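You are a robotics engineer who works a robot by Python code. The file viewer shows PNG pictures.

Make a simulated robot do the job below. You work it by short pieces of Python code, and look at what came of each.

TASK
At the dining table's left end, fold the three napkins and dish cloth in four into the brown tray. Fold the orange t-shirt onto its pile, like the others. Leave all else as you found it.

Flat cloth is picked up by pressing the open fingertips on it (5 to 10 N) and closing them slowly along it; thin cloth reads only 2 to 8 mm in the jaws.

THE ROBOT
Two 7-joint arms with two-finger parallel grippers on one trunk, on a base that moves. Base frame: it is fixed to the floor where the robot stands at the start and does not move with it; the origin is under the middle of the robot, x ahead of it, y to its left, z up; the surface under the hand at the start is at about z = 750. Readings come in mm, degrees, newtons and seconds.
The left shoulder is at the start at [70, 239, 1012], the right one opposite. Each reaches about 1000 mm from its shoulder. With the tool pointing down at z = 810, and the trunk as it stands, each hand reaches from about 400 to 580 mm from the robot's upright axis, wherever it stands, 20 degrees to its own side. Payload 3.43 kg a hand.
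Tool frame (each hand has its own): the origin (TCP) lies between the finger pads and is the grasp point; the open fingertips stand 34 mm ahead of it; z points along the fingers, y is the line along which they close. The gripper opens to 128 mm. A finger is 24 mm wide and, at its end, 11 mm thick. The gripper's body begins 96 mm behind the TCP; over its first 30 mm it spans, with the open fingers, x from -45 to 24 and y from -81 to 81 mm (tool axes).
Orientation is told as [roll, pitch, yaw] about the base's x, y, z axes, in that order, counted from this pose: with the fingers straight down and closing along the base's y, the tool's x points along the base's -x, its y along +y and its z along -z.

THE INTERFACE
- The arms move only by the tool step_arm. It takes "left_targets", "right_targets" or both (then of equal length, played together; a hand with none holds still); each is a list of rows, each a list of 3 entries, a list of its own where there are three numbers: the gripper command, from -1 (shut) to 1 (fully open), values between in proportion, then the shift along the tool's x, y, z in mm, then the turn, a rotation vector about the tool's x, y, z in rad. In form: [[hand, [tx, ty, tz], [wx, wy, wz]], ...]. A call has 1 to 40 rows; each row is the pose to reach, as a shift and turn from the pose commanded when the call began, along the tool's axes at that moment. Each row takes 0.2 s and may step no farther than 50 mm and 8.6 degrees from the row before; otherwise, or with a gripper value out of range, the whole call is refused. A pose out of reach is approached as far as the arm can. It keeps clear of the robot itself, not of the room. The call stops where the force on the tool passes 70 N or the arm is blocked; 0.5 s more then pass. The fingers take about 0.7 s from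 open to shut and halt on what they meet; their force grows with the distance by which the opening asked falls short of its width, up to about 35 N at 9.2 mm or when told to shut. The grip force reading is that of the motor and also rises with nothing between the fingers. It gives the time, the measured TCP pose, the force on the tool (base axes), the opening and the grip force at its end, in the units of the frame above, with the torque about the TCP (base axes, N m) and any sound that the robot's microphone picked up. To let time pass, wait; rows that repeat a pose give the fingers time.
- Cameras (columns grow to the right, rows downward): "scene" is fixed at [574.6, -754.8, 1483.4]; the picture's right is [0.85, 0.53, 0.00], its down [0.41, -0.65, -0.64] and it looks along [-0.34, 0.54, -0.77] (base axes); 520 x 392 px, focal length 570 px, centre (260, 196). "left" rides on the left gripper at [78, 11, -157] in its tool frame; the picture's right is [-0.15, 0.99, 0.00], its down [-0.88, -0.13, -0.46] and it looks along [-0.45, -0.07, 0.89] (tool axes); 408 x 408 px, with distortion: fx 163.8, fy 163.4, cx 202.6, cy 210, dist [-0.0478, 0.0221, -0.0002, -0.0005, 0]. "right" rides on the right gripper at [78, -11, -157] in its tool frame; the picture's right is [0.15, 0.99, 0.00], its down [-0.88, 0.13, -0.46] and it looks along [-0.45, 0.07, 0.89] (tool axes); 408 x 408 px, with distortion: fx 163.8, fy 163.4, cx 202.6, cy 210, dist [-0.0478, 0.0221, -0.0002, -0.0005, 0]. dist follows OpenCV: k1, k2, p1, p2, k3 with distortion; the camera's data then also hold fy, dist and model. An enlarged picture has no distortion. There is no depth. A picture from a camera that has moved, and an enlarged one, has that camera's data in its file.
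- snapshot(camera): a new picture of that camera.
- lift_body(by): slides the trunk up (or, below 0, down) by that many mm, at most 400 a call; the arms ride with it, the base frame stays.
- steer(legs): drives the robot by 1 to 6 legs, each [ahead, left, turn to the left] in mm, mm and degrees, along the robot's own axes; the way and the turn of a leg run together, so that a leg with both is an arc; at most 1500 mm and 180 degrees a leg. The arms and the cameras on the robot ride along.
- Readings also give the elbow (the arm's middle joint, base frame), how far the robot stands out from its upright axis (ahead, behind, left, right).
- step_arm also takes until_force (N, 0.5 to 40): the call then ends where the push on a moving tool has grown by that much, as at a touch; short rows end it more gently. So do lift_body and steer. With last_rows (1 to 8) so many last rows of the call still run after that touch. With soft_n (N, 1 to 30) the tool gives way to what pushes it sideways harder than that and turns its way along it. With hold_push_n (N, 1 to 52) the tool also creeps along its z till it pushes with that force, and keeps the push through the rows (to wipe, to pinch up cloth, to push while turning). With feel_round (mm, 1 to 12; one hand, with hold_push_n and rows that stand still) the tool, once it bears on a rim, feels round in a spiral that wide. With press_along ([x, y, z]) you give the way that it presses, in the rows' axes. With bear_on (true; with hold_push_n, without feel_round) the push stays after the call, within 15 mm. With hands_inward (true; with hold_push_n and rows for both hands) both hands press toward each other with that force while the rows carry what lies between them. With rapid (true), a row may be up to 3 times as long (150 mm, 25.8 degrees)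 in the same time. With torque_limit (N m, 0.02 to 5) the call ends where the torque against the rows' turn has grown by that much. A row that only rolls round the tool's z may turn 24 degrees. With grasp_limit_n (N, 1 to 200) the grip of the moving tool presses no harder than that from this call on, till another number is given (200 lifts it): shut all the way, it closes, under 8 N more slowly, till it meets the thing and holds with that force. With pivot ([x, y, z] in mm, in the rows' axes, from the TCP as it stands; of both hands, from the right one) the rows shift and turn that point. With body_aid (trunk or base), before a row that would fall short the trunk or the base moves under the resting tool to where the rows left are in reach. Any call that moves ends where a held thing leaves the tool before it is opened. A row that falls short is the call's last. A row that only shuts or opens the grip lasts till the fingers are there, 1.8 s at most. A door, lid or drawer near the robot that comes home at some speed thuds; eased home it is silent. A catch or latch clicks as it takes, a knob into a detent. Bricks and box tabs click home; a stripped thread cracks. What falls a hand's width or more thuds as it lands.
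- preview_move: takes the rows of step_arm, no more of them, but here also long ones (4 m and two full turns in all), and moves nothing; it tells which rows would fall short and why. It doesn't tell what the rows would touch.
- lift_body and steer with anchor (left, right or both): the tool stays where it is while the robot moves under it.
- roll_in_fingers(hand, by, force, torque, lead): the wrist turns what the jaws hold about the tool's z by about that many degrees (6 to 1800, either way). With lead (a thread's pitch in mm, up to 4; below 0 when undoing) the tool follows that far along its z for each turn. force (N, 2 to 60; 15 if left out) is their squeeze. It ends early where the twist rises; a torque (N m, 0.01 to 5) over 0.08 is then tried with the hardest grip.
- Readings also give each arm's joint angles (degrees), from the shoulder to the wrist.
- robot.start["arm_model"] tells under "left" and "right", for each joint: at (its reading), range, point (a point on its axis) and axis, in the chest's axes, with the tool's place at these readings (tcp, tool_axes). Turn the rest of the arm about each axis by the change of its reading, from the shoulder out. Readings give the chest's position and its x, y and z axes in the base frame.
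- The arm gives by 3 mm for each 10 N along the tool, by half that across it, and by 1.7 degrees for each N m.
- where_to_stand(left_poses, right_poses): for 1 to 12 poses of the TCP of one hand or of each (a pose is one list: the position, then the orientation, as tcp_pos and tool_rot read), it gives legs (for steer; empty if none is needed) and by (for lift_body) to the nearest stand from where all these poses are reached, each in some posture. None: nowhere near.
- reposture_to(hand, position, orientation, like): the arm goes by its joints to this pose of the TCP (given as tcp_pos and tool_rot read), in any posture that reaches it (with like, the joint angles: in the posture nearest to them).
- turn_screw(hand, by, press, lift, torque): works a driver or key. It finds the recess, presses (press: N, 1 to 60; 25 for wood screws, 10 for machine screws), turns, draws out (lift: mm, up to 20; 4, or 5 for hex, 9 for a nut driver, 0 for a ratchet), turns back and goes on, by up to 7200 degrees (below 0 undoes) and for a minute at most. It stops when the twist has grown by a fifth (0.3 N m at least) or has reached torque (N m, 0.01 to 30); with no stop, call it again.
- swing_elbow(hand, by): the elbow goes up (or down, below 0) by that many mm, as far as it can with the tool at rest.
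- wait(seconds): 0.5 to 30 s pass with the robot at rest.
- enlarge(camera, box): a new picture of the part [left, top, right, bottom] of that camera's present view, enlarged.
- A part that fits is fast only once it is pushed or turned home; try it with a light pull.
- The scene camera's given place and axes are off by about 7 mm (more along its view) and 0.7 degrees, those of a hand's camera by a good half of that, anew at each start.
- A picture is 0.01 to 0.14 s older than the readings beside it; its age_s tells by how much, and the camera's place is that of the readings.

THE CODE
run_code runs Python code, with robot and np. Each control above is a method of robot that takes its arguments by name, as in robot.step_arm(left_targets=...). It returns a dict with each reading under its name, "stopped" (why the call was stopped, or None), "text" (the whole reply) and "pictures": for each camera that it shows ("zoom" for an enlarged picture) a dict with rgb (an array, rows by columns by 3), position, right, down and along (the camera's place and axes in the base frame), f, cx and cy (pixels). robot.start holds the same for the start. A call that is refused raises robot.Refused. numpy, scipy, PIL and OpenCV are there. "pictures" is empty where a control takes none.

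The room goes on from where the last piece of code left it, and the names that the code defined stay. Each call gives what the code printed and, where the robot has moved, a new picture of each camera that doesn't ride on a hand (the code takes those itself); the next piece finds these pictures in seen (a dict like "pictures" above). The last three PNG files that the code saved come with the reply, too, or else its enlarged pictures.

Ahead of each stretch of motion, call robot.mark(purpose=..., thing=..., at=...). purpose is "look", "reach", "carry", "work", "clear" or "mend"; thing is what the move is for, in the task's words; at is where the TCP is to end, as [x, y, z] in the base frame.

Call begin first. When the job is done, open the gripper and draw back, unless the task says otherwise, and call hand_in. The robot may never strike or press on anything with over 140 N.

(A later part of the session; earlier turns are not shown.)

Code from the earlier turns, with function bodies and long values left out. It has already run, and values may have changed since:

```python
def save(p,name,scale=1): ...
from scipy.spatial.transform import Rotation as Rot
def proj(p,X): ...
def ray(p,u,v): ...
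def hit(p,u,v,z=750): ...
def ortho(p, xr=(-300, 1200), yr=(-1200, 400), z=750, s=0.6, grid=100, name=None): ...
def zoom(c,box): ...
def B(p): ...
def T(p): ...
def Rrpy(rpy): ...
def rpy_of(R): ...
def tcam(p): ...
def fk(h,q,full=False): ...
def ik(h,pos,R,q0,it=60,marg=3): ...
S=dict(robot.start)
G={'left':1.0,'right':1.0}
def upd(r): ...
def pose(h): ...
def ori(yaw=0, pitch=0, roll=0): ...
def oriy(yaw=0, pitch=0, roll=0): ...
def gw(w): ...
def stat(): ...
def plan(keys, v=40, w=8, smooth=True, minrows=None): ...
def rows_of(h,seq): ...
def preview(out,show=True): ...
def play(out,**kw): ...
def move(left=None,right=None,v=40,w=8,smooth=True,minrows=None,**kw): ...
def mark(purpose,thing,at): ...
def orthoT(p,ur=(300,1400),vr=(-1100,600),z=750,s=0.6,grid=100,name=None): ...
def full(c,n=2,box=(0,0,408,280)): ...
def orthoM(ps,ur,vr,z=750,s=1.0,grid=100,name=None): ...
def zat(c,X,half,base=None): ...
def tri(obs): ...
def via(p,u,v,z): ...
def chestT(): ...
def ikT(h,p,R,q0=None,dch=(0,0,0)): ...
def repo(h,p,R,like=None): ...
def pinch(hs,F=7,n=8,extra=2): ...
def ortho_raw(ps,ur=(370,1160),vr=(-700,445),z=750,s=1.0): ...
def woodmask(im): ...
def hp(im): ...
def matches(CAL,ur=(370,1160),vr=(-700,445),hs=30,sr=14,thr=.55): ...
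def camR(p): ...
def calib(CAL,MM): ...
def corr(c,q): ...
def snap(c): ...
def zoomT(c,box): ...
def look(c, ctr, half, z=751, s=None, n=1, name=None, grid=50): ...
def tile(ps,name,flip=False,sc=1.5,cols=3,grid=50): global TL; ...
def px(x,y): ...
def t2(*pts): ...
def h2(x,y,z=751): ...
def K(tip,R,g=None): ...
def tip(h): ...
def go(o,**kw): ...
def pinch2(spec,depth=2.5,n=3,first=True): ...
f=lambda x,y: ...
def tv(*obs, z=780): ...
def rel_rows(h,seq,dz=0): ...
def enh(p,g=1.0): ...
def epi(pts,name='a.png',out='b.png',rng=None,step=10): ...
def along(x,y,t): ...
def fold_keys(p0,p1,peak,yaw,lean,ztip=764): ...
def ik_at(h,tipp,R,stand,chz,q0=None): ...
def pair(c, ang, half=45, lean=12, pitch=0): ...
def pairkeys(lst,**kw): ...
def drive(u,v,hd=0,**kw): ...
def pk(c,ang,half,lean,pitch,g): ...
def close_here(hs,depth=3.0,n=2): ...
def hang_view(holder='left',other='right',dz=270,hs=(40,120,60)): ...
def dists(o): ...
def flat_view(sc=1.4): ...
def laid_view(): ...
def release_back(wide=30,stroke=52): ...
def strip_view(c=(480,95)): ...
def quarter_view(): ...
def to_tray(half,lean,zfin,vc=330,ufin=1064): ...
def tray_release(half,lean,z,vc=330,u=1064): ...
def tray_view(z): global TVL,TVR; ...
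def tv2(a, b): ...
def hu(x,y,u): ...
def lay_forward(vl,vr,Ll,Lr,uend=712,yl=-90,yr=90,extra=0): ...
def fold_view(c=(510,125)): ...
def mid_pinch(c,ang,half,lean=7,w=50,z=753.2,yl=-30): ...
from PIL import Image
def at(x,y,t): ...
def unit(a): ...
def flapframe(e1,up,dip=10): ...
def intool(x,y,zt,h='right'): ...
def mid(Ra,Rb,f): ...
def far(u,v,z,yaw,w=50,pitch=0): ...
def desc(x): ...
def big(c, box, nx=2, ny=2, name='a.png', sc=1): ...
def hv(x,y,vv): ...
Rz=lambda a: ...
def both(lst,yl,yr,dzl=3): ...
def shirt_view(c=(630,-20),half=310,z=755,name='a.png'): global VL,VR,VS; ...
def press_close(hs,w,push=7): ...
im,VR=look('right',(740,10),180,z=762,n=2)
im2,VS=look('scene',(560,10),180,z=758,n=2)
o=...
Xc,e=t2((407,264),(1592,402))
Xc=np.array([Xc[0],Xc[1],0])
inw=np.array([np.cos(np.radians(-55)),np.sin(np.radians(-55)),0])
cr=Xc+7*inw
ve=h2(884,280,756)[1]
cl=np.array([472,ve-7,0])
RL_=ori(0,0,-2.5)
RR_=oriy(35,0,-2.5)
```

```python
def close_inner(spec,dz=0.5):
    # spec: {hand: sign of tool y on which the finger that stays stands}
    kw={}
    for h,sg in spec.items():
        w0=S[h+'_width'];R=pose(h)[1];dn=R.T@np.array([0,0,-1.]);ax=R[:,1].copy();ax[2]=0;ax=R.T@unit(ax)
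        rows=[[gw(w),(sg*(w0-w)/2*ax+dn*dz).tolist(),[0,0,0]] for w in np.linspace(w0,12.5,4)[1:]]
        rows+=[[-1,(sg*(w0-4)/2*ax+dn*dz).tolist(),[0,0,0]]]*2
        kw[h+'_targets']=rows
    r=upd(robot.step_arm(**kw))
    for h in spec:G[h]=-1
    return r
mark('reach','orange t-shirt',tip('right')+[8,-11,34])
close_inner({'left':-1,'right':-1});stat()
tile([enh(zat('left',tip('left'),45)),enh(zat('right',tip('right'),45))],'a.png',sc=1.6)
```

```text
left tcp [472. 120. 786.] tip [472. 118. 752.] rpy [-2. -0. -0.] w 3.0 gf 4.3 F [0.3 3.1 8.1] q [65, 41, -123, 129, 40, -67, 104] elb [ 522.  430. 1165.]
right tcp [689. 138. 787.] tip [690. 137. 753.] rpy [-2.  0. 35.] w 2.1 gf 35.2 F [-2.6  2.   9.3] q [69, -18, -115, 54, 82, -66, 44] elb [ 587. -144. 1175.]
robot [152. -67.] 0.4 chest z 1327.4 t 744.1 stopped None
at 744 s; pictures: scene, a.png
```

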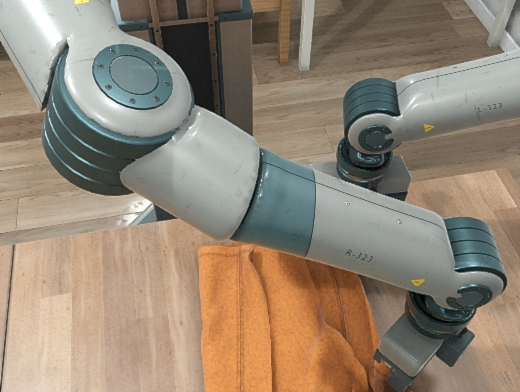

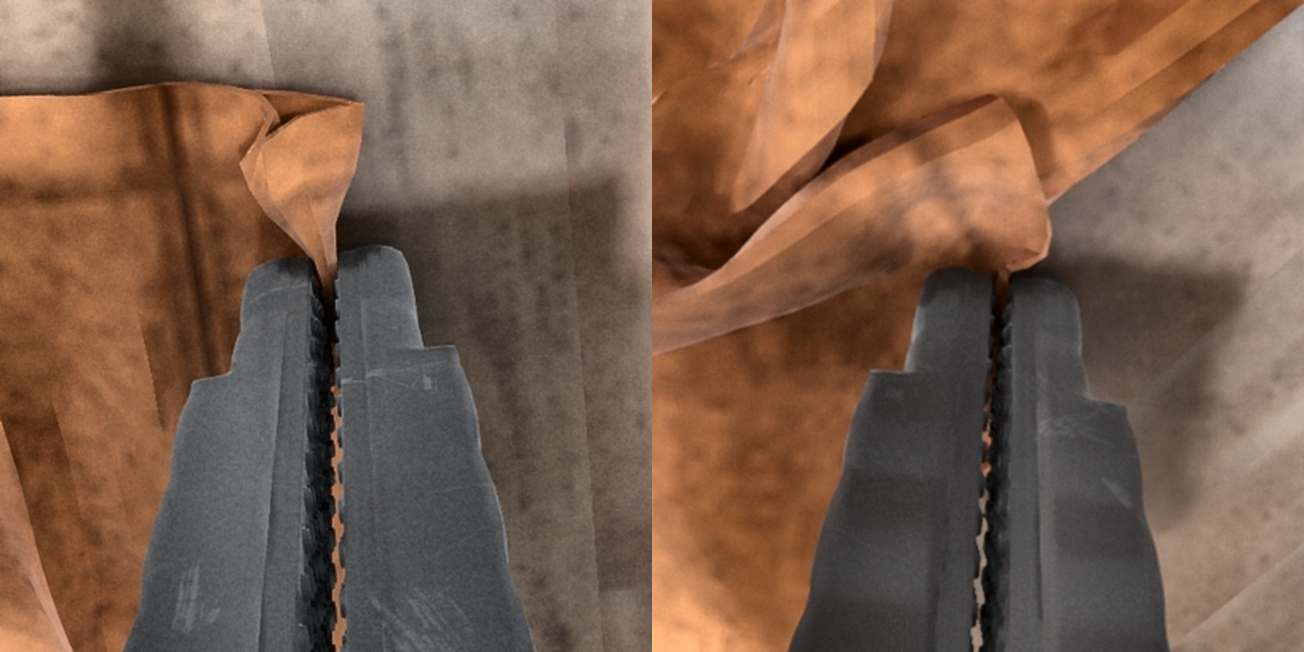

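```python
mark('work','orange t-shirt',[747,-62,814])
Lk=[K([472,115,768],ori(0,0,-1),-1),K([472,106,786],ori(0,0,2),-1),K([472,91,796],ori(0,0,7),-1),K([472,74,789],ori(0,0,13),-1),K([472,62,769],ori(0,0,18),-1)]
Rk_=[K([702,128,790],oriy(30,0,-2),-1),K([732,95,835],oriy(20,0,2),-1),K([752,38,852],oriy(5,0,8),-1),K([752,-20,828],oriy(-10,0,14),-1),K([747,-52,784],oriy(-20,0,18),-1)]
go(plan({'left':Lk,'right':Rk_},v=[16,22,22,22,16]));stat()
im,VR=look('right',(730,0),180,z=762,n=2)
im2,VL=look('left',(580,0),180,z=760,n=2)
tile([enh({'rgb':np.array(im)},.5),enh({'rgb':np.array(im2)},.5)],'a.png',sc=1.15)
```

```text
left tcp [472.  50. 798.] tip [472.  60. 766.] rpy [18.  0.  0.] w 2.4 gf 35.2 F [-0.4 -0.1 -0.4] q [65, 18, -120, 122, 56, -90, 116] elb [ 592.  273. 1136.]
right tcp [744. -65. 814.] tip [747. -55. 781.] rpy [ 18.   0. -20.] w 2.1 gf 35.8 F [-0.7 -0.4  0.4] q [72, 19, -108, 88, 69, -48, 97] elb [ 611. -420. 1186.]
robot [152. -67.] 0.2 chest z 1326.6 t 748.4 stopped None
at 749 s; pictures: scene, a.png
```

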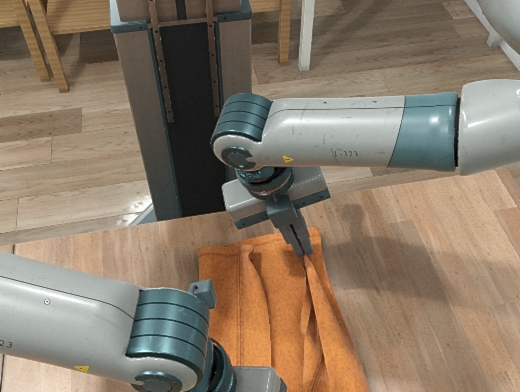

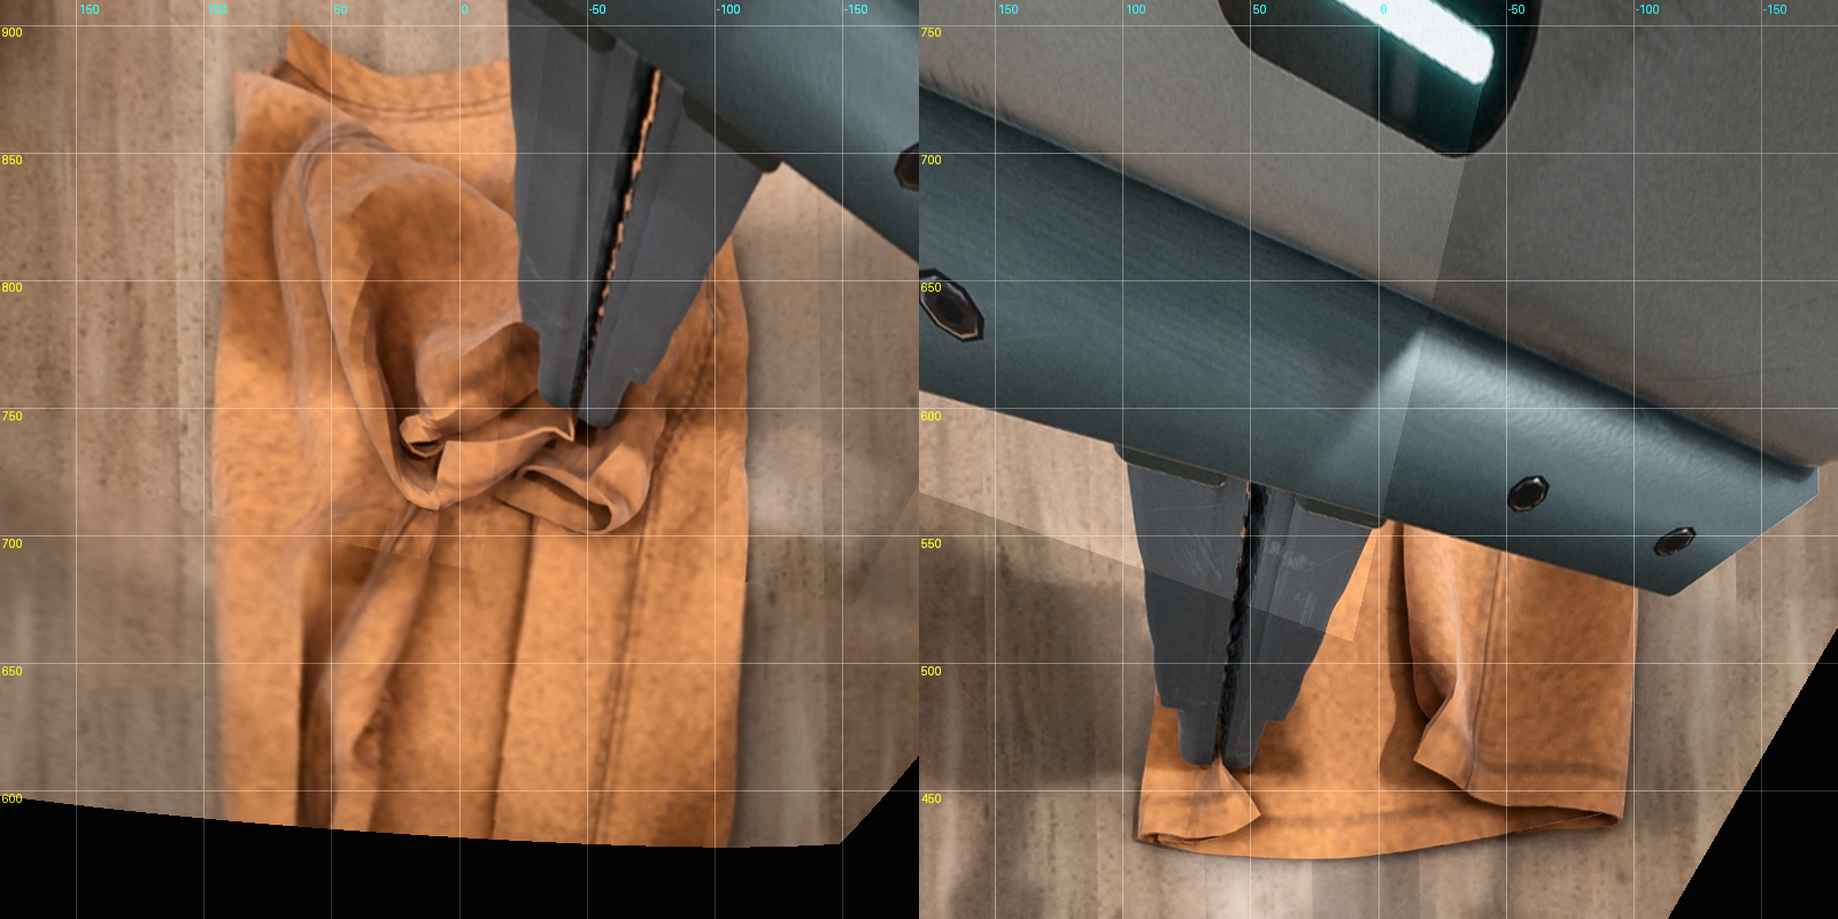

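```python
mark('clear','orange t-shirt',[760,-60,934])
Lk=[K([472,60,764],ori(0,0,12),gw(28)),K([470,44,760],ori(0,0,3),gw(30)),K([468,26,760],ori(0,0,0),gw(30)),K([470,25,820],ori(-15),gw(40)),K([490,90,880],ori(-50),gw(70))]
Rk_=[K([747,-55,779],oriy(-20,0,12),gw(28)),K([743,-70,773],oriy(-20,0,3),gw(30)),K([738,-84,773],oriy(-20,0,0),gw(30)),K([745,-85,835],ori(-10),gw(50)),K([780,-60,920],ori(10),gw(100))]
go(plan({'left':Lk,'right':Rk_},v=[8,10,10,28,30],w=8,minrows=[2,1,1,1,1]));stat()
im,VR=look('right',(740,0),180,z=764,n=2)
im2,VL=look('left',(580,0),180,z=760,n=2)
tile([enh({'rgb':np.array(im)},.5),enh({'rgb':np.array(im2)},.5)],'a.png',sc=1.15)
```

```text
left tcp [491.  90. 914.] tip [491.  90. 880.] rpy [ -0.   0. -50.] w 69.9 gf 0.0 F [ 0.3 -0.3 -0.4] q [88, 32, -127, 141, 57, -69, 66] elb [ 595.  379. 1291.]
right tcp [780. -59. 955.] tip [780. -59. 921.] rpy [-0.  0. 10.] w 100.5 gf 0.0 F [-0.7 -0.9  0. ] q [87, 10, -107, 82, 89, -72, 63] elb [ 647. -355. 1296.]
robot [152. -67.] 0.2 chest z 1325.7 t 752.4 stopped None
at 752 s; pictures: scene, a.png
```

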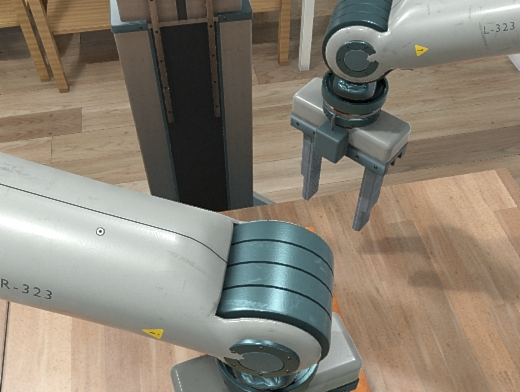

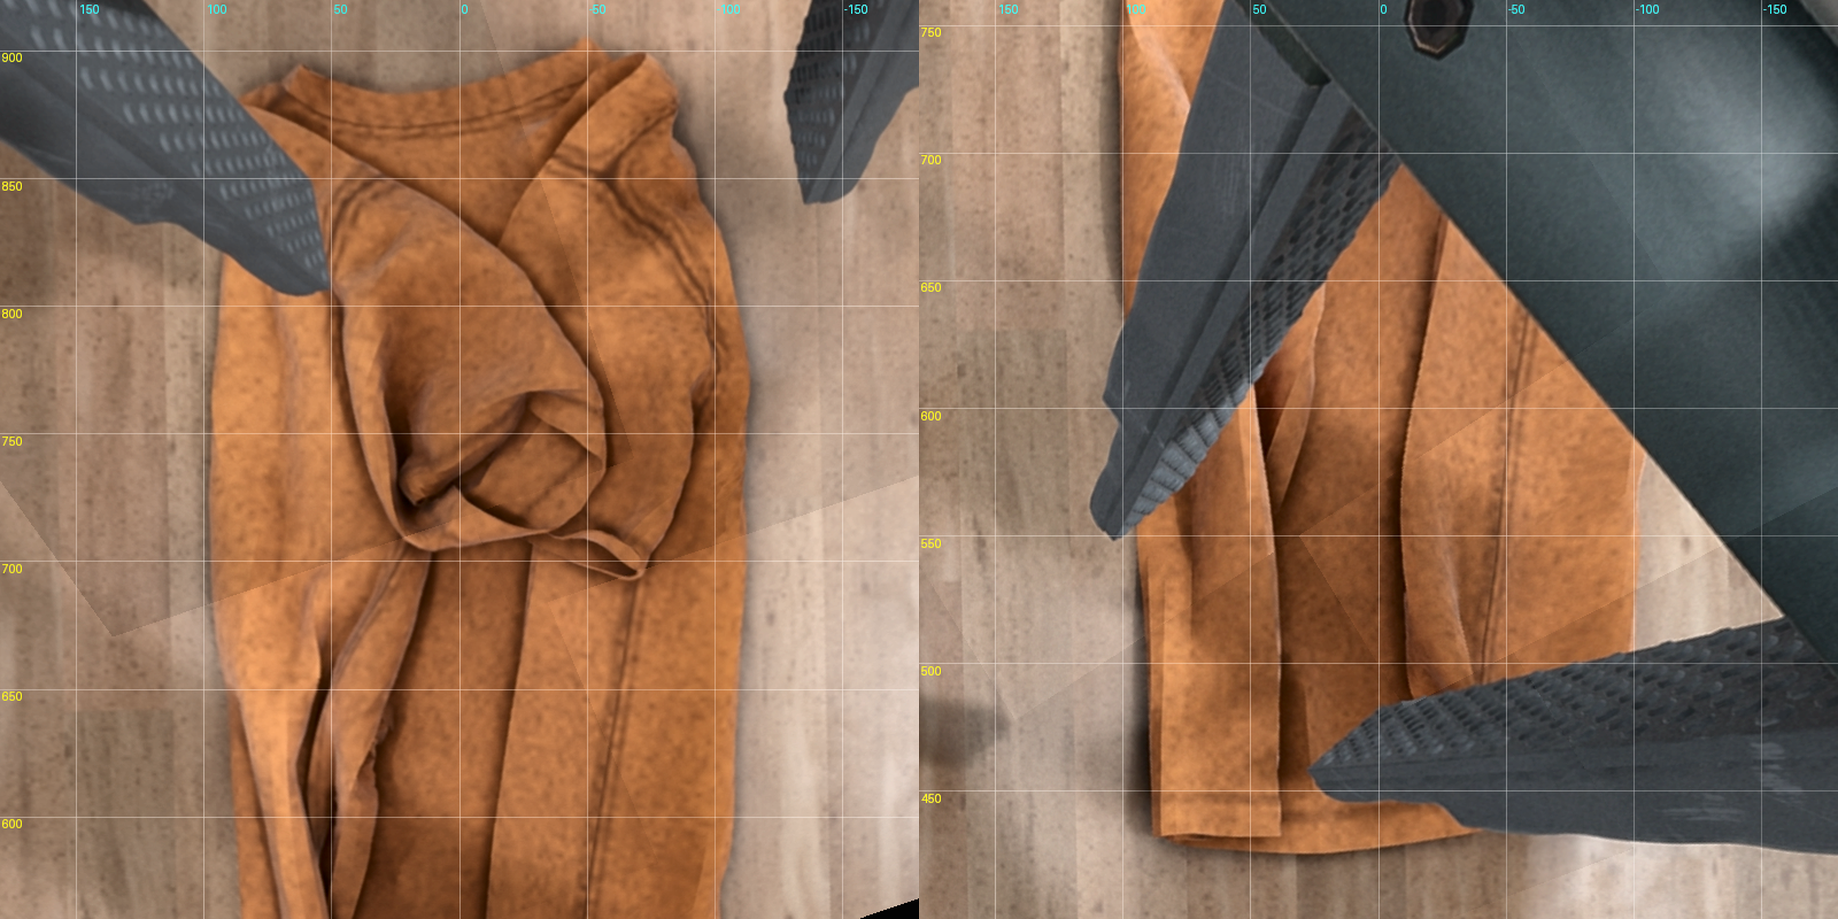

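```python
def hands(pl,pr,pitch=0,lean=5,g=None,ang=-90):
    Ry=Rz(ang+90)@Rot.from_euler('y',-pitch,degrees=True).as_matrix()
    return K(pl,Ry@oriy(-90,lean),g),K(pr,Ry@oriy(90,lean),g)
def keys2(lst): return {'left':[k[0] for k in lst],'right':[k[1] for k in lst]}
ks=[hands([470,75,850],[600,-90,900],0,5,gw(40)),hands([438,64,790],[446,-72,790],3,5,gw(36)),hands([438,64,750],[446,-72,750],3,5,gw(36)),hands([660,64,930],[665,-72,930],0,5),hands([860,68,775],[868,-66,775],-10,5),hands([880,68,752],[888,-66,752],-8,5)]
o=plan(keys2(ks),v=40,w=8);print(len(o['left']))
r=preview({h:v_[:40] for h,v_ in o.items()},show=False);print(r['text'][:600])
for st,cz in[((152,-67,0),1326),((152,-67,0),1250),((110,-30,0),1250),((152,-20,0),1280)]:
    print(st,cz)
    for k in(ks[2],ks[5]):
        print('  ',ik_at('left',k[0][0]+34*k[0][1][:,2],k[0][1],st,cz,[65,40,-120,125,45,-70,20]),ik_at('right',k[1][0]+34*k[1][1][:,2],k[1][1],st,cz,[65,20,-120,125,45,-70,20]))
```

```text
33
right hand would fall short: row 32, 33 (row 32: the arm is stretched; short by 12.0 mm and 1.0 degrees; the last pose is in reach with the trunk moved by -100.0 mm; with body_aid the robot looks for a place from which the rows are in reach)
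(152, -67, 0) 1326
   ([59, 34, -122, 132, 31, -73, 24], True) ([59, 15, -119, 123, 40, -77, 31], True)
   ([69, 3, -107, 21, 107, -70, -74], True) ([67, -13, -111, 7, 112, -71, -71], False)
(152, -67, 0) 1250
   ([84, 21, -142, 141, 34, -63, 48], False) ([66, 14, -114, 132, 47, -83, 35], True)
   ([77, 12, -108, 43, 105, -72, -61], True) ([73, -10, -106, 15, 107, -76, -66], False)
(110, -30, 0) 1250
   ([68, 30, -116, 136, 45, -77, 25], True) ([70, 21, -115, 131, 49, -77, 28], True)
   ([74, -3, -110, 14, 112, -75, -74], False) ([73, -7, -99, 14, 100, -75, -70], False)
(152, -20, 0) 1280
   ([62, 27, -118, 136, 38, -80, 29], True) ([64, 21, -119, 133, 41, -79, 32], True)
   ([73, 4, -106, 32, 104, -72, -63], True) ([71, -9, -107, 10, 108, -75, -73], False)
at 752 s; pictures: scene
```

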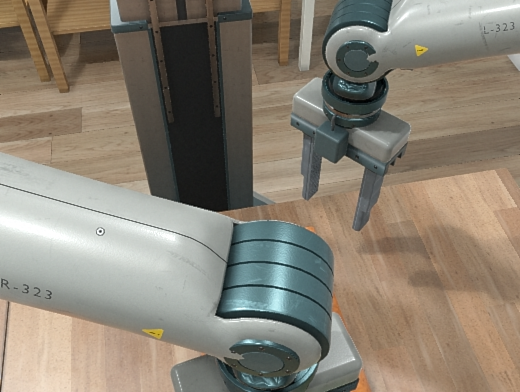

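```python
mark('reach','orange t-shirt',[438,64,824])
go(plan(keys2([hands([470,80,850],[590,-95,900],0,4,gw(44)),hands([440,64,795],[447,-72,795],3,5,gw(36))]),v=36,w=8));stat()
im,VL=look('left',(460,55),55,z=757,n=1,grid=10);im2,VR=look('right',(460,-65),55,z=757,n=1,grid=10)
tile([enh({'rgb':np.array(im)},.5),enh({'rgb':np.array(im2)},.5)],'a.png',sc=1)
im,VS=look('scene',(560,0),180,z=758,n=2);Image.fromarray(enh({'rgb':np.array(im)},.5)['rgb']).save('b.png')
```

```text
left tcp [438.  67. 828.] tip [440.  64. 794.] rpy [  3.  -5. -90.] w 35.7 gf 0.1 F [0.3 0.4 0. ] q [67, 32, -126, 139, 35, -75, 30] elb [ 559.  378. 1163.]
right tcp [445. -76. 828.] tip [447. -73. 794.] rpy [-3. -5. 91.] w 37.2 gf 0.1 F [-1.2 -0.7  1.2] q [69, 11, -123, 129, 44, -75, 40] elb [ 613. -364. 1160.]
robot [152. -67.] 0.2 chest z 1326.9 t 756.5 stopped None
at 757 s; pictures: scene, a.png, b.png
```

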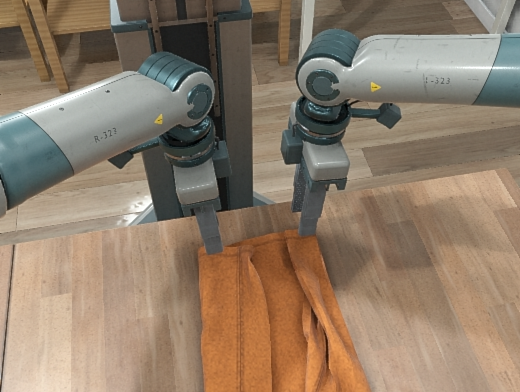

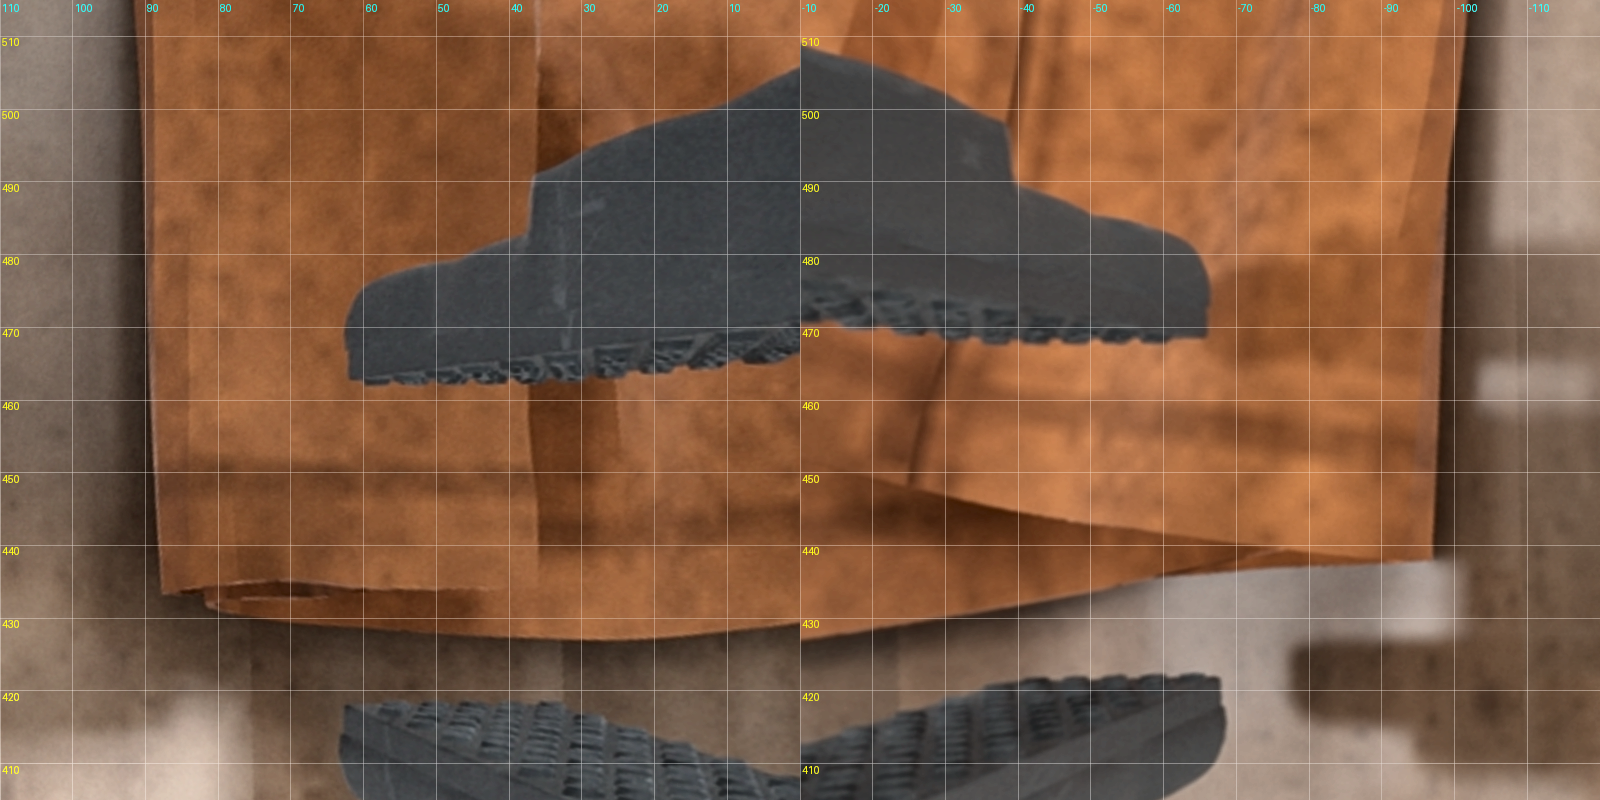

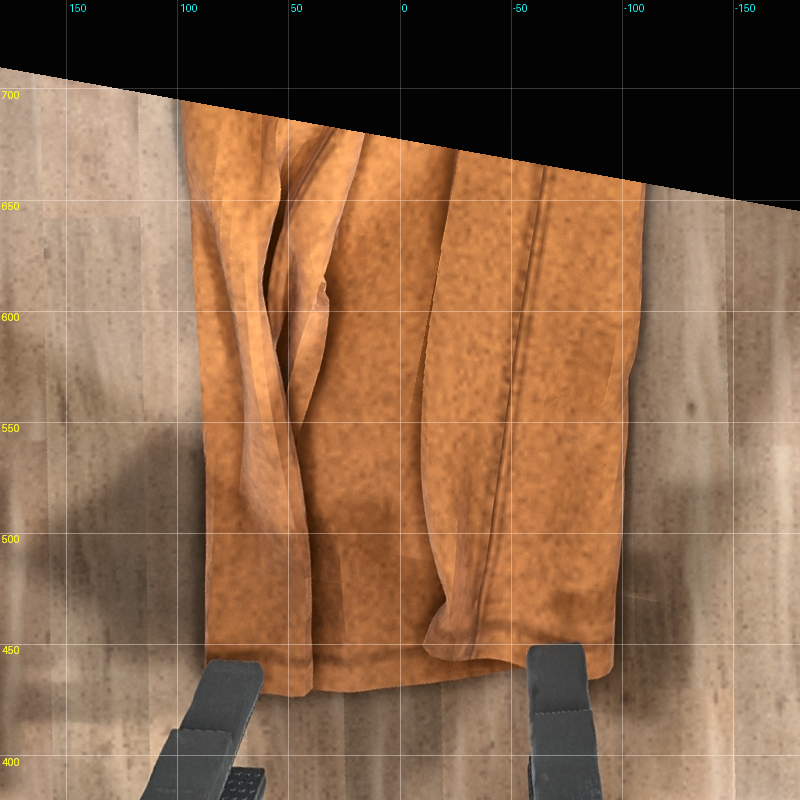

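```python
mark('reach','orange t-shirt',[455,64,786])
go(plan(keys2([hands([440,64,765],[446,-72,765],3,5,gw(36)),hands([440,64,749.5],[446,-72,750],3,5,gw(36))]),v=[16,6]));stat()
close_inner({'left':1,'right':-1});stat()
tile([enh(zat('left',tip('left'),45)),enh(zat('right',tip('right'),45))],'a.png',sc=1.6)
```

```text
left tcp [438.  67. 787.] tip [440.  64. 753.] rpy [  3.  -5. -91.] w 36.0 gf 0.4 F [0.2 1.4 7.9] q [63, 32, -127, 133, 30, -71, 28] elb [ 547.  378. 1142.]
right tcp [444. -75. 786.] tip [446. -72. 753.] rpy [-3. -5. 90.] w 37.2 gf 0.6 F [-1.4 -0.9  7.9] q [66, 11, -126, 124, 40, -72, 39] elb [ 602. -364. 1136.]
robot [152. -67.] 0.2 chest z 1327.6 t 757.9 stopped None
left tcp [452.  66. 788.] tip [453.  63. 754.] rpy [  3.  -5. -91.] w 4.5 gf 4.8 F [-3.4  0.6 13.4] q [65, 32, -126, 131, 34, -69, 26] elb [ 552.  379. 1151.]
right tcp [459. -74. 787.] tip [460. -71. 753.] rpy [-3. -5. 90.] w 6.0 gf 9.8 F [-4.1 -1.1 11.1] q [67, 12, -126, 122, 42, -70, 37] elb [ 605. -367. 1145.]
robot [152. -67.] 0.2 chest z 1327.4 t 759.3 stopped None
at 759 s; pictures: scene, a.png
```

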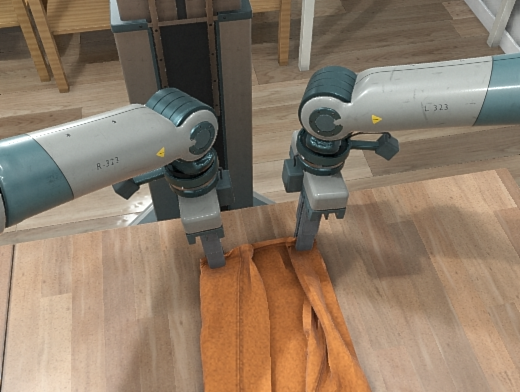

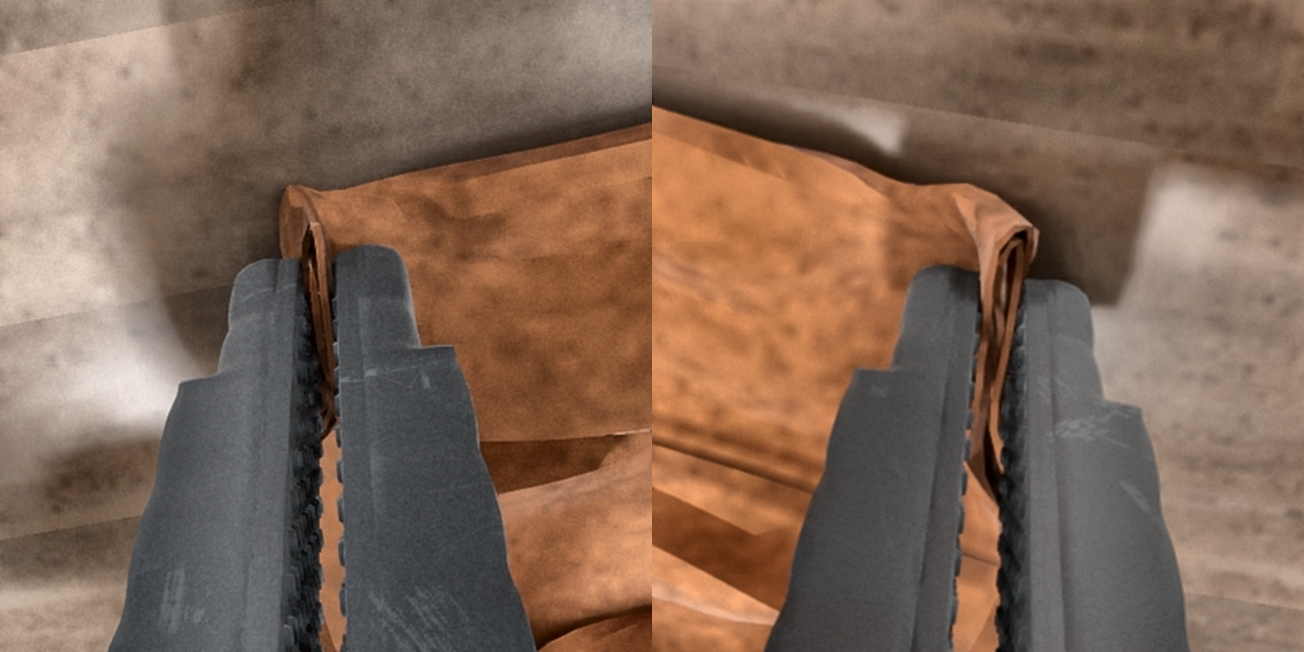

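```python
mark('work','orange t-shirt',[865,66,816])
go(plan(keys2([hands([460,64,785],[466,-71,785],2,5,-1),hands([500,64,860],[506,-70,860],0,5,-1),hands([562,64,920],[569,-70,920],0,5,-1)]),v=[14,24,26]))
drive(252,-67,0);stat()
go(plan(keys2([hands([770,66,885],[778,-68,885],-3,5,-1),hands([835,67,822],[843,-67,822],-6,5,-1),hands([858,67,784],[867,-66,784],-8,5,-1)]),v=[26,22,12]));stat()
im,VL=look('left',(790,30),150,z=765,n=2,grid=20);im2,VR=look('right',(790,-30),150,z=765,n=2,grid=20)
tile([enh({'rgb':np.array(im)},.5),enh({'rgb':np.array(im2)},.5)],'a.png',sc=1.15)
tile([enh(zat('left',tip('left')+[10,0,-15],55)),enh(zat('right',tip('right')+[10,0,-15],55))],'b.png',sc=2)
```

```text
left tcp [664.  66. 951.] tip [664.  63. 917.] rpy [  0.  -5. -90.] w 4.2 gf 3.9 F [ 0.2  0.5 -0.2] q [90, 36, -118, 133, 69, -66, 11] elb [ 685.  400. 1312.]
right tcp [671. -76. 950.] tip [671. -74. 916.] rpy [-0. -5. 90.] w 3.6 gf 34.8 F [-0.6 -0.3  0. ] q [88, 17, -113, 123, 73, -67, 20] elb [ 739. -405. 1304.]
robot [254. -70.] -0.2 chest z 1327.4 t 765.0 stopped None
left tcp [863.  70. 817.] tip [858.  67. 784.] rpy [ -8.  -5. -89.] w 4.5 gf 5.0 F [0.2 0.6 0.1] q [78, 24, -115, 79, 94, -59, -37] elb [ 713.  318. 1230.]
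right tcp [872. -68. 818.] tip [868. -65. 784.] rpy [ 8. -5. 89.] w 3.6 gf 35.2 F [-1.   0.1  0.2] q [75, 8, -110, 67, 94, -63, -32] elb [ 731. -341. 1206.]
robot [254. -70.] -0.2 chest z 1326.6 t 769.0 stopped None
at 770 s; pictures: scene, a.png, b.png
```

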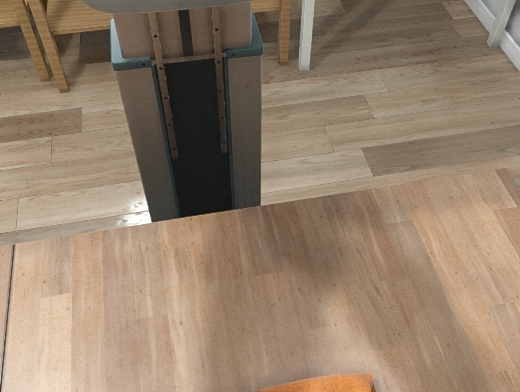

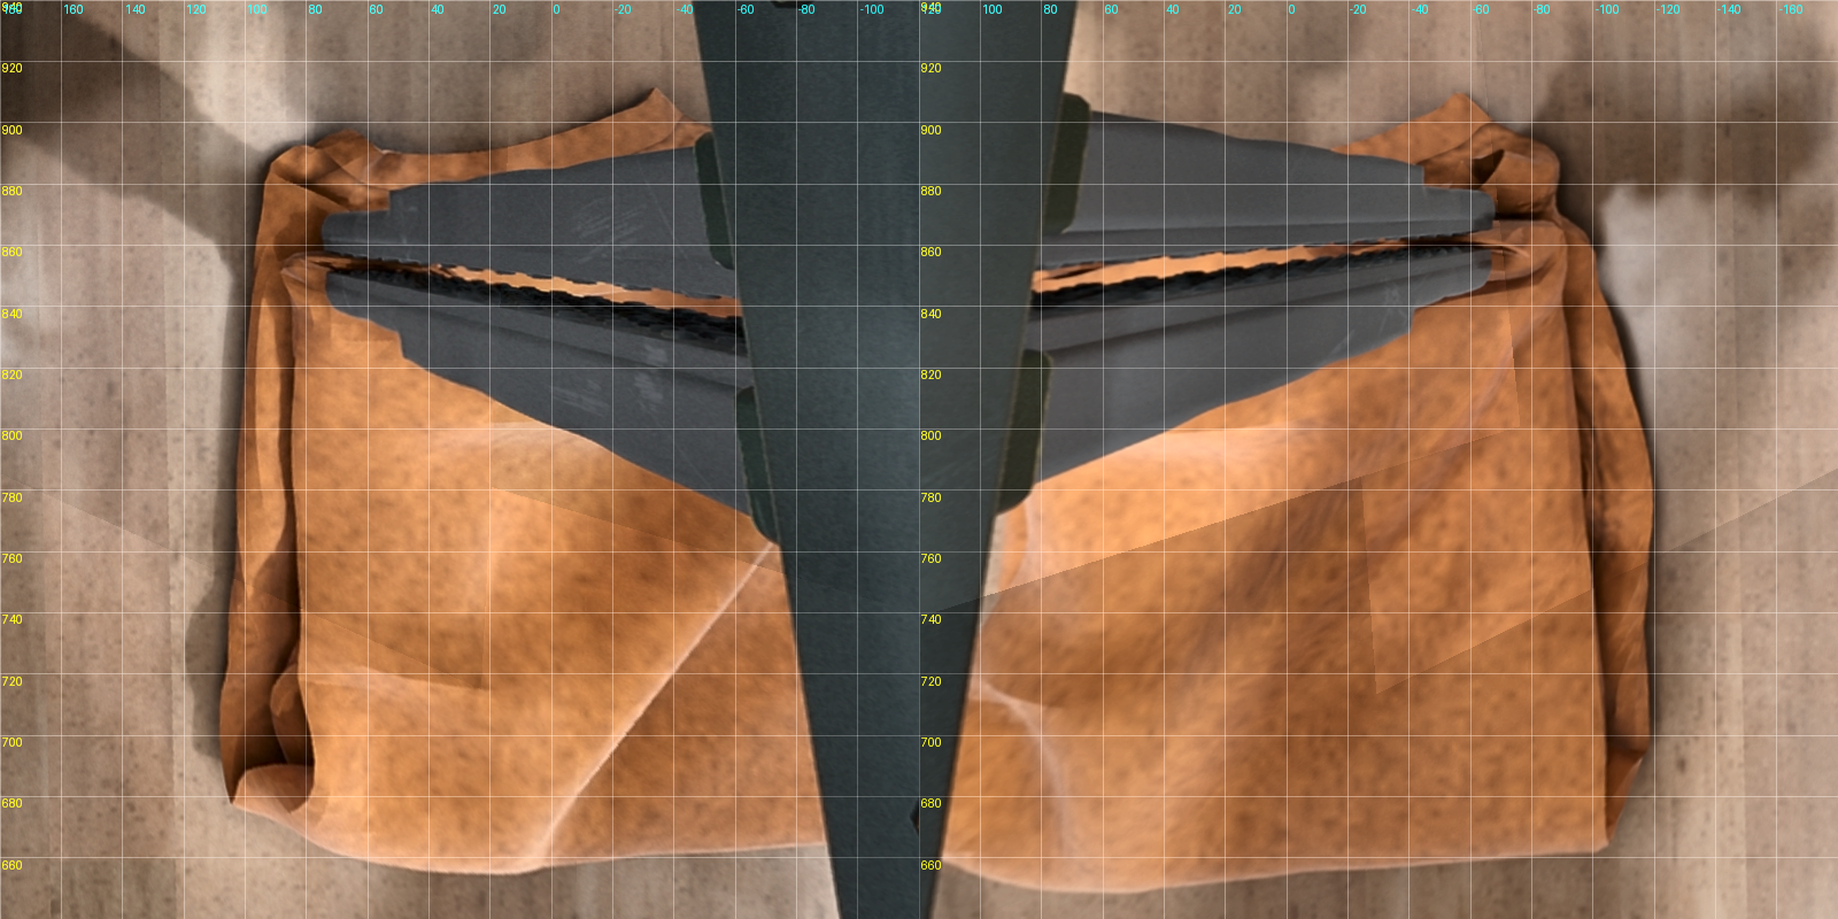

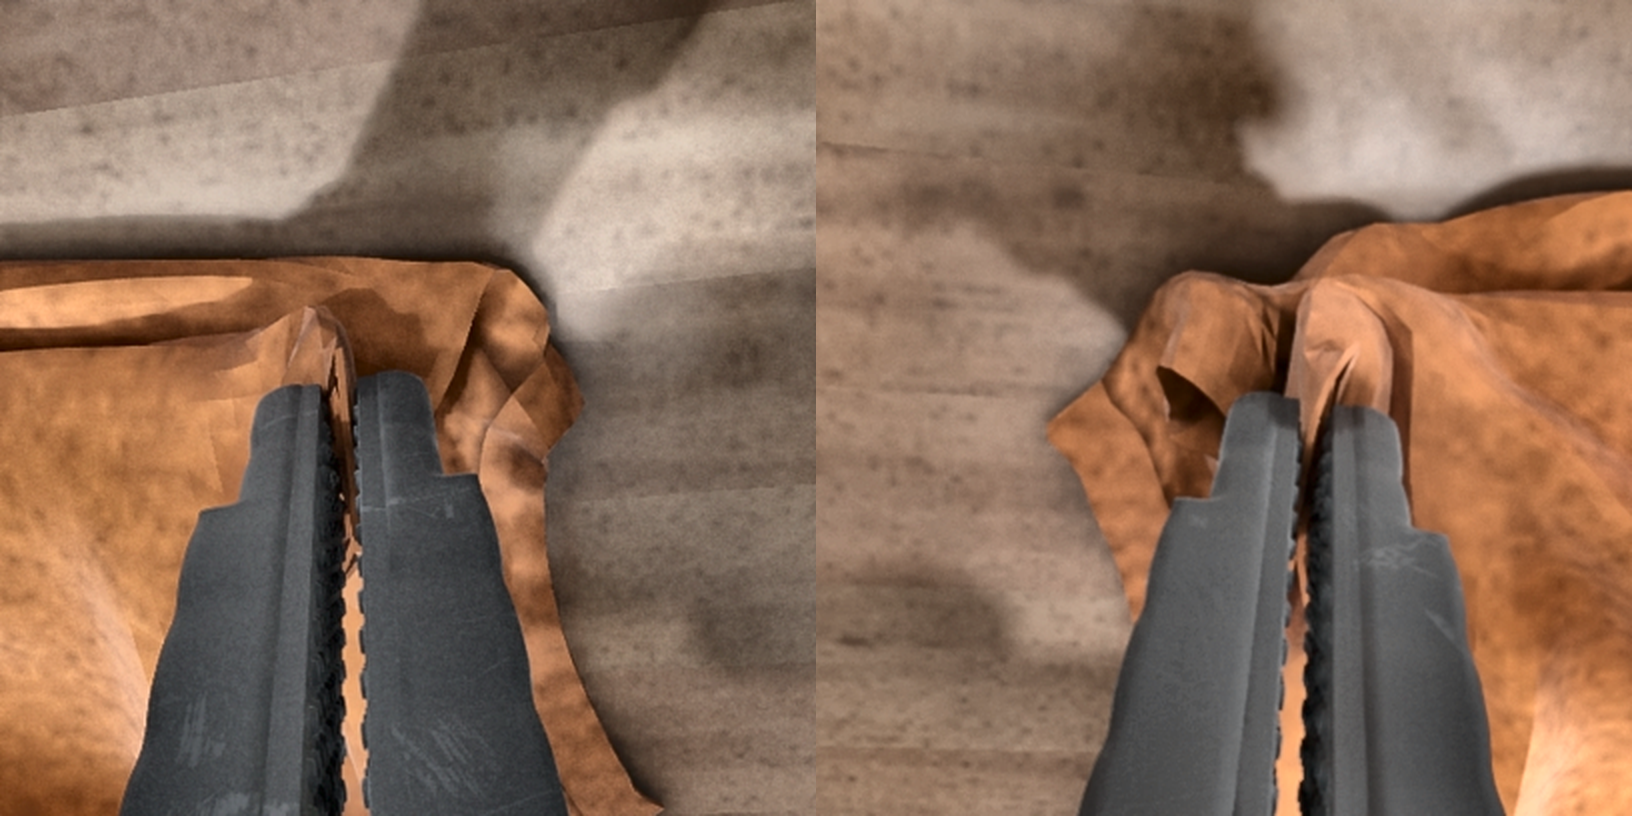

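```python
mark('reach','orange t-shirt',[890,67,786])
ks=[hands([867,67,769],[872,-66,769],-6,5,-1),hands([876,67,768],[881,-66,768],-5,5,gw(21)),hands([886.5,67,767],[892,-66,767],-5,5,gw(43)),hands([886.5,67,767],[892,-66,767],-5,5,gw(43)),hands([886.5,67,750.5],[892,-66,750.5],-5,5,gw(43))]
go(plan(keys2(ks),v=[10,12,12,10,6],smooth=False));stat()
tile([enh(zat('left',tip('left')+[0,0,0],50)),enh(zat('right',tip('right')+[0,0,0],50))],'a.png',sc=2)
```

```text
left tcp [890.  70. 788.] tip [887.  67. 755.] rpy [ -5.  -5. -90.] w 43.2 gf 0.9 F [-0.9  0.9  8. ] q [74, 22, -113, 70, 93, -57, -41] elb [ 713.  300. 1205.]
right tcp [895. -70. 790.] tip [892. -67. 756.] rpy [ 5. -5. 90.] w 42.9 gf 0.1 F [ 0.3 -0.4  9.5] q [72, 6, -110, 59, 93, -62, -37] elb [ 725. -323. 1183.]
robot [254. -70.] -0.2 chest z 1327.1 t 771.9 stopped None
at 774 s; pictures: scene, a.png
```

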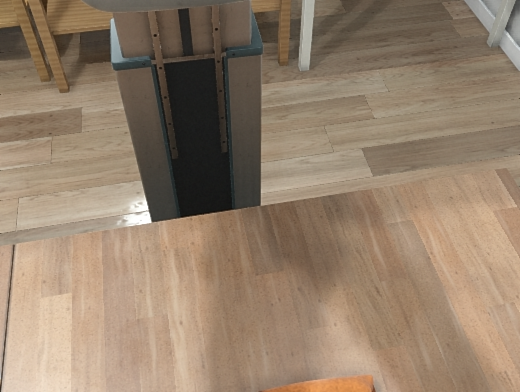

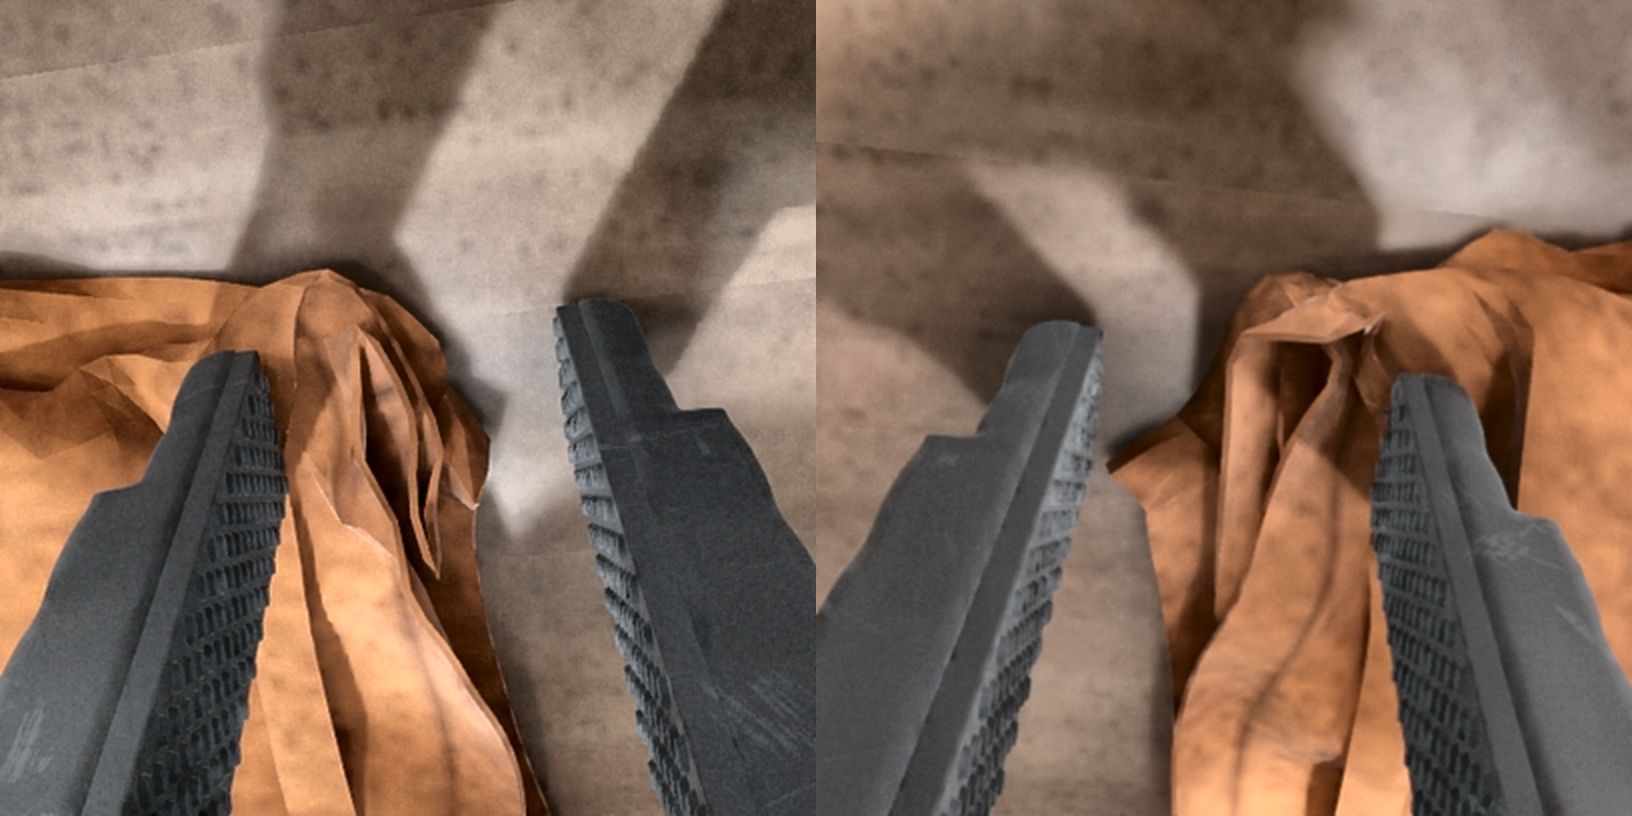

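```python
mark('reach','orange t-shirt',[870,68,788])
close_inner({'left':-1,'right':1},dz=0);stat()
tile([enh(zat('left',tip('left')+[0,0,0],50)),enh(zat('right',tip('right')+[0,0,0],50))],'a.png',sc=2)
```

```text
left tcp [873.  69. 790.] tip [871.  66. 756.] rpy [ -5.  -5. -90.] w 8.1 gf 10.2 F [ 4.1  0.1 11.6] q [76, 23, -115, 76, 91, -55, -37] elb [ 712.  310. 1213.]
right tcp [879. -69. 791.] tip [876. -66. 757.] rpy [ 5. -5. 90.] w 5.7 gf 7.0 F [ 2.9  0.7 13.2] q [73, 7, -112, 64, 91, -60, -32] elb [ 727. -335. 1190.]
robot [254. -70.] -0.2 chest z 1327.4 t 775.5 stopped None
at 776 s; pictures: scene, a.png
```

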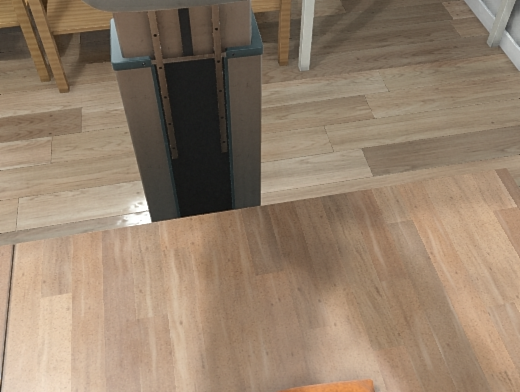

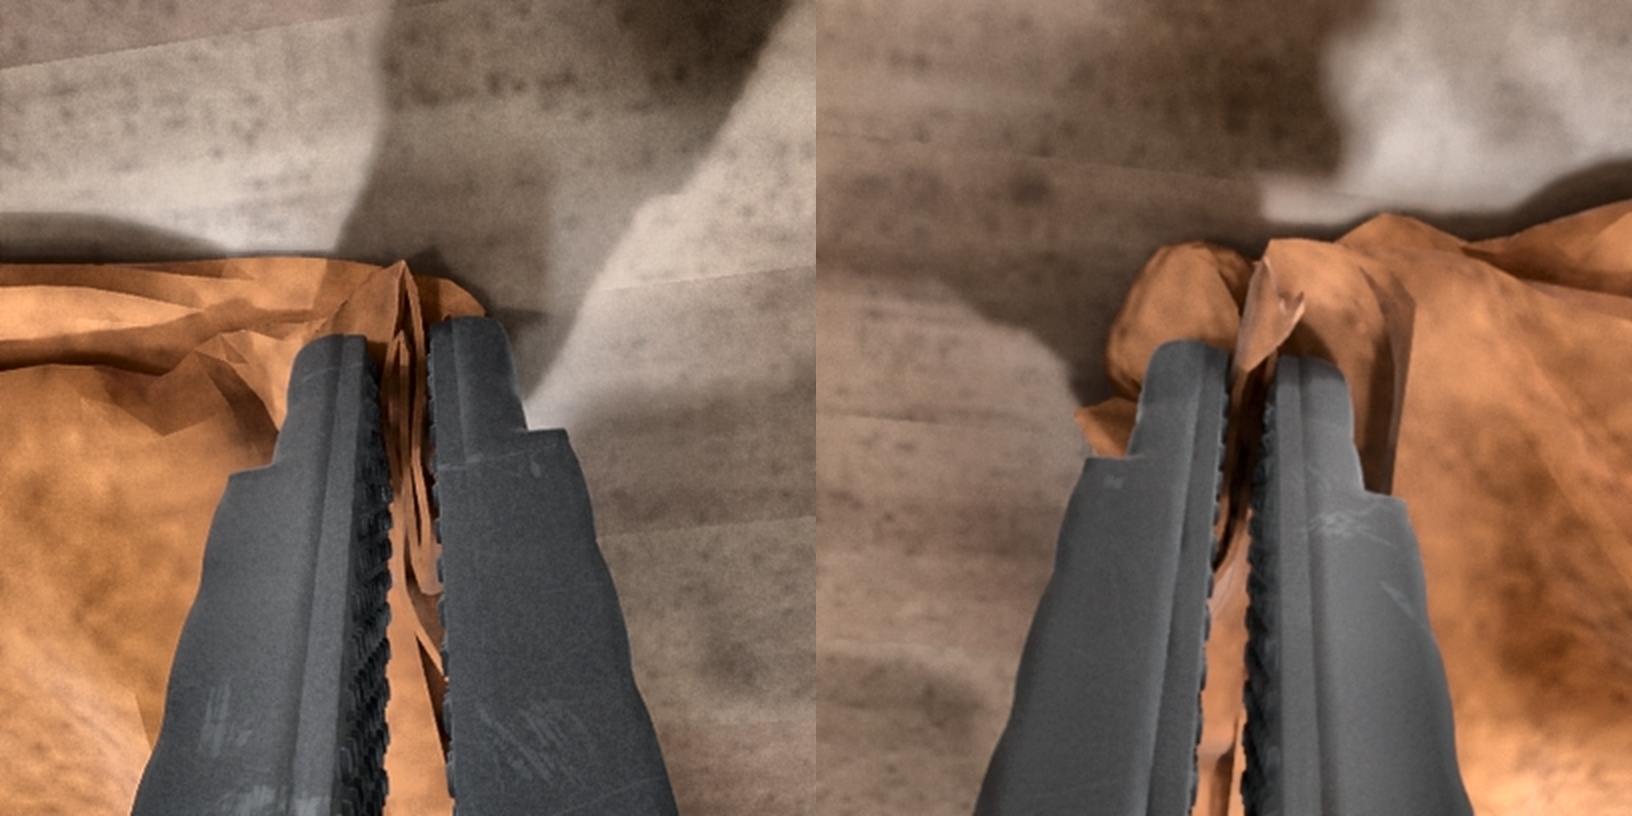

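```python
im,VL=look('left',(880,20),90,z=757,n=2,grid=10);im2,VR=look('right',(880,-20),90,z=757,n=2,grid=10)
tile([enh({'rgb':np.array(im)},.5),enh({'rgb':np.array(im2)},.5)],'a.png',sc=1.15)
tile([enh(zat('left',tip('left')+[0,8,6],22)),enh(zat('right',tip('right')+[6,-8,4],26))],'b.png',sc=2)
```

```text
at 776 s; pictures: a.png, b.png
```

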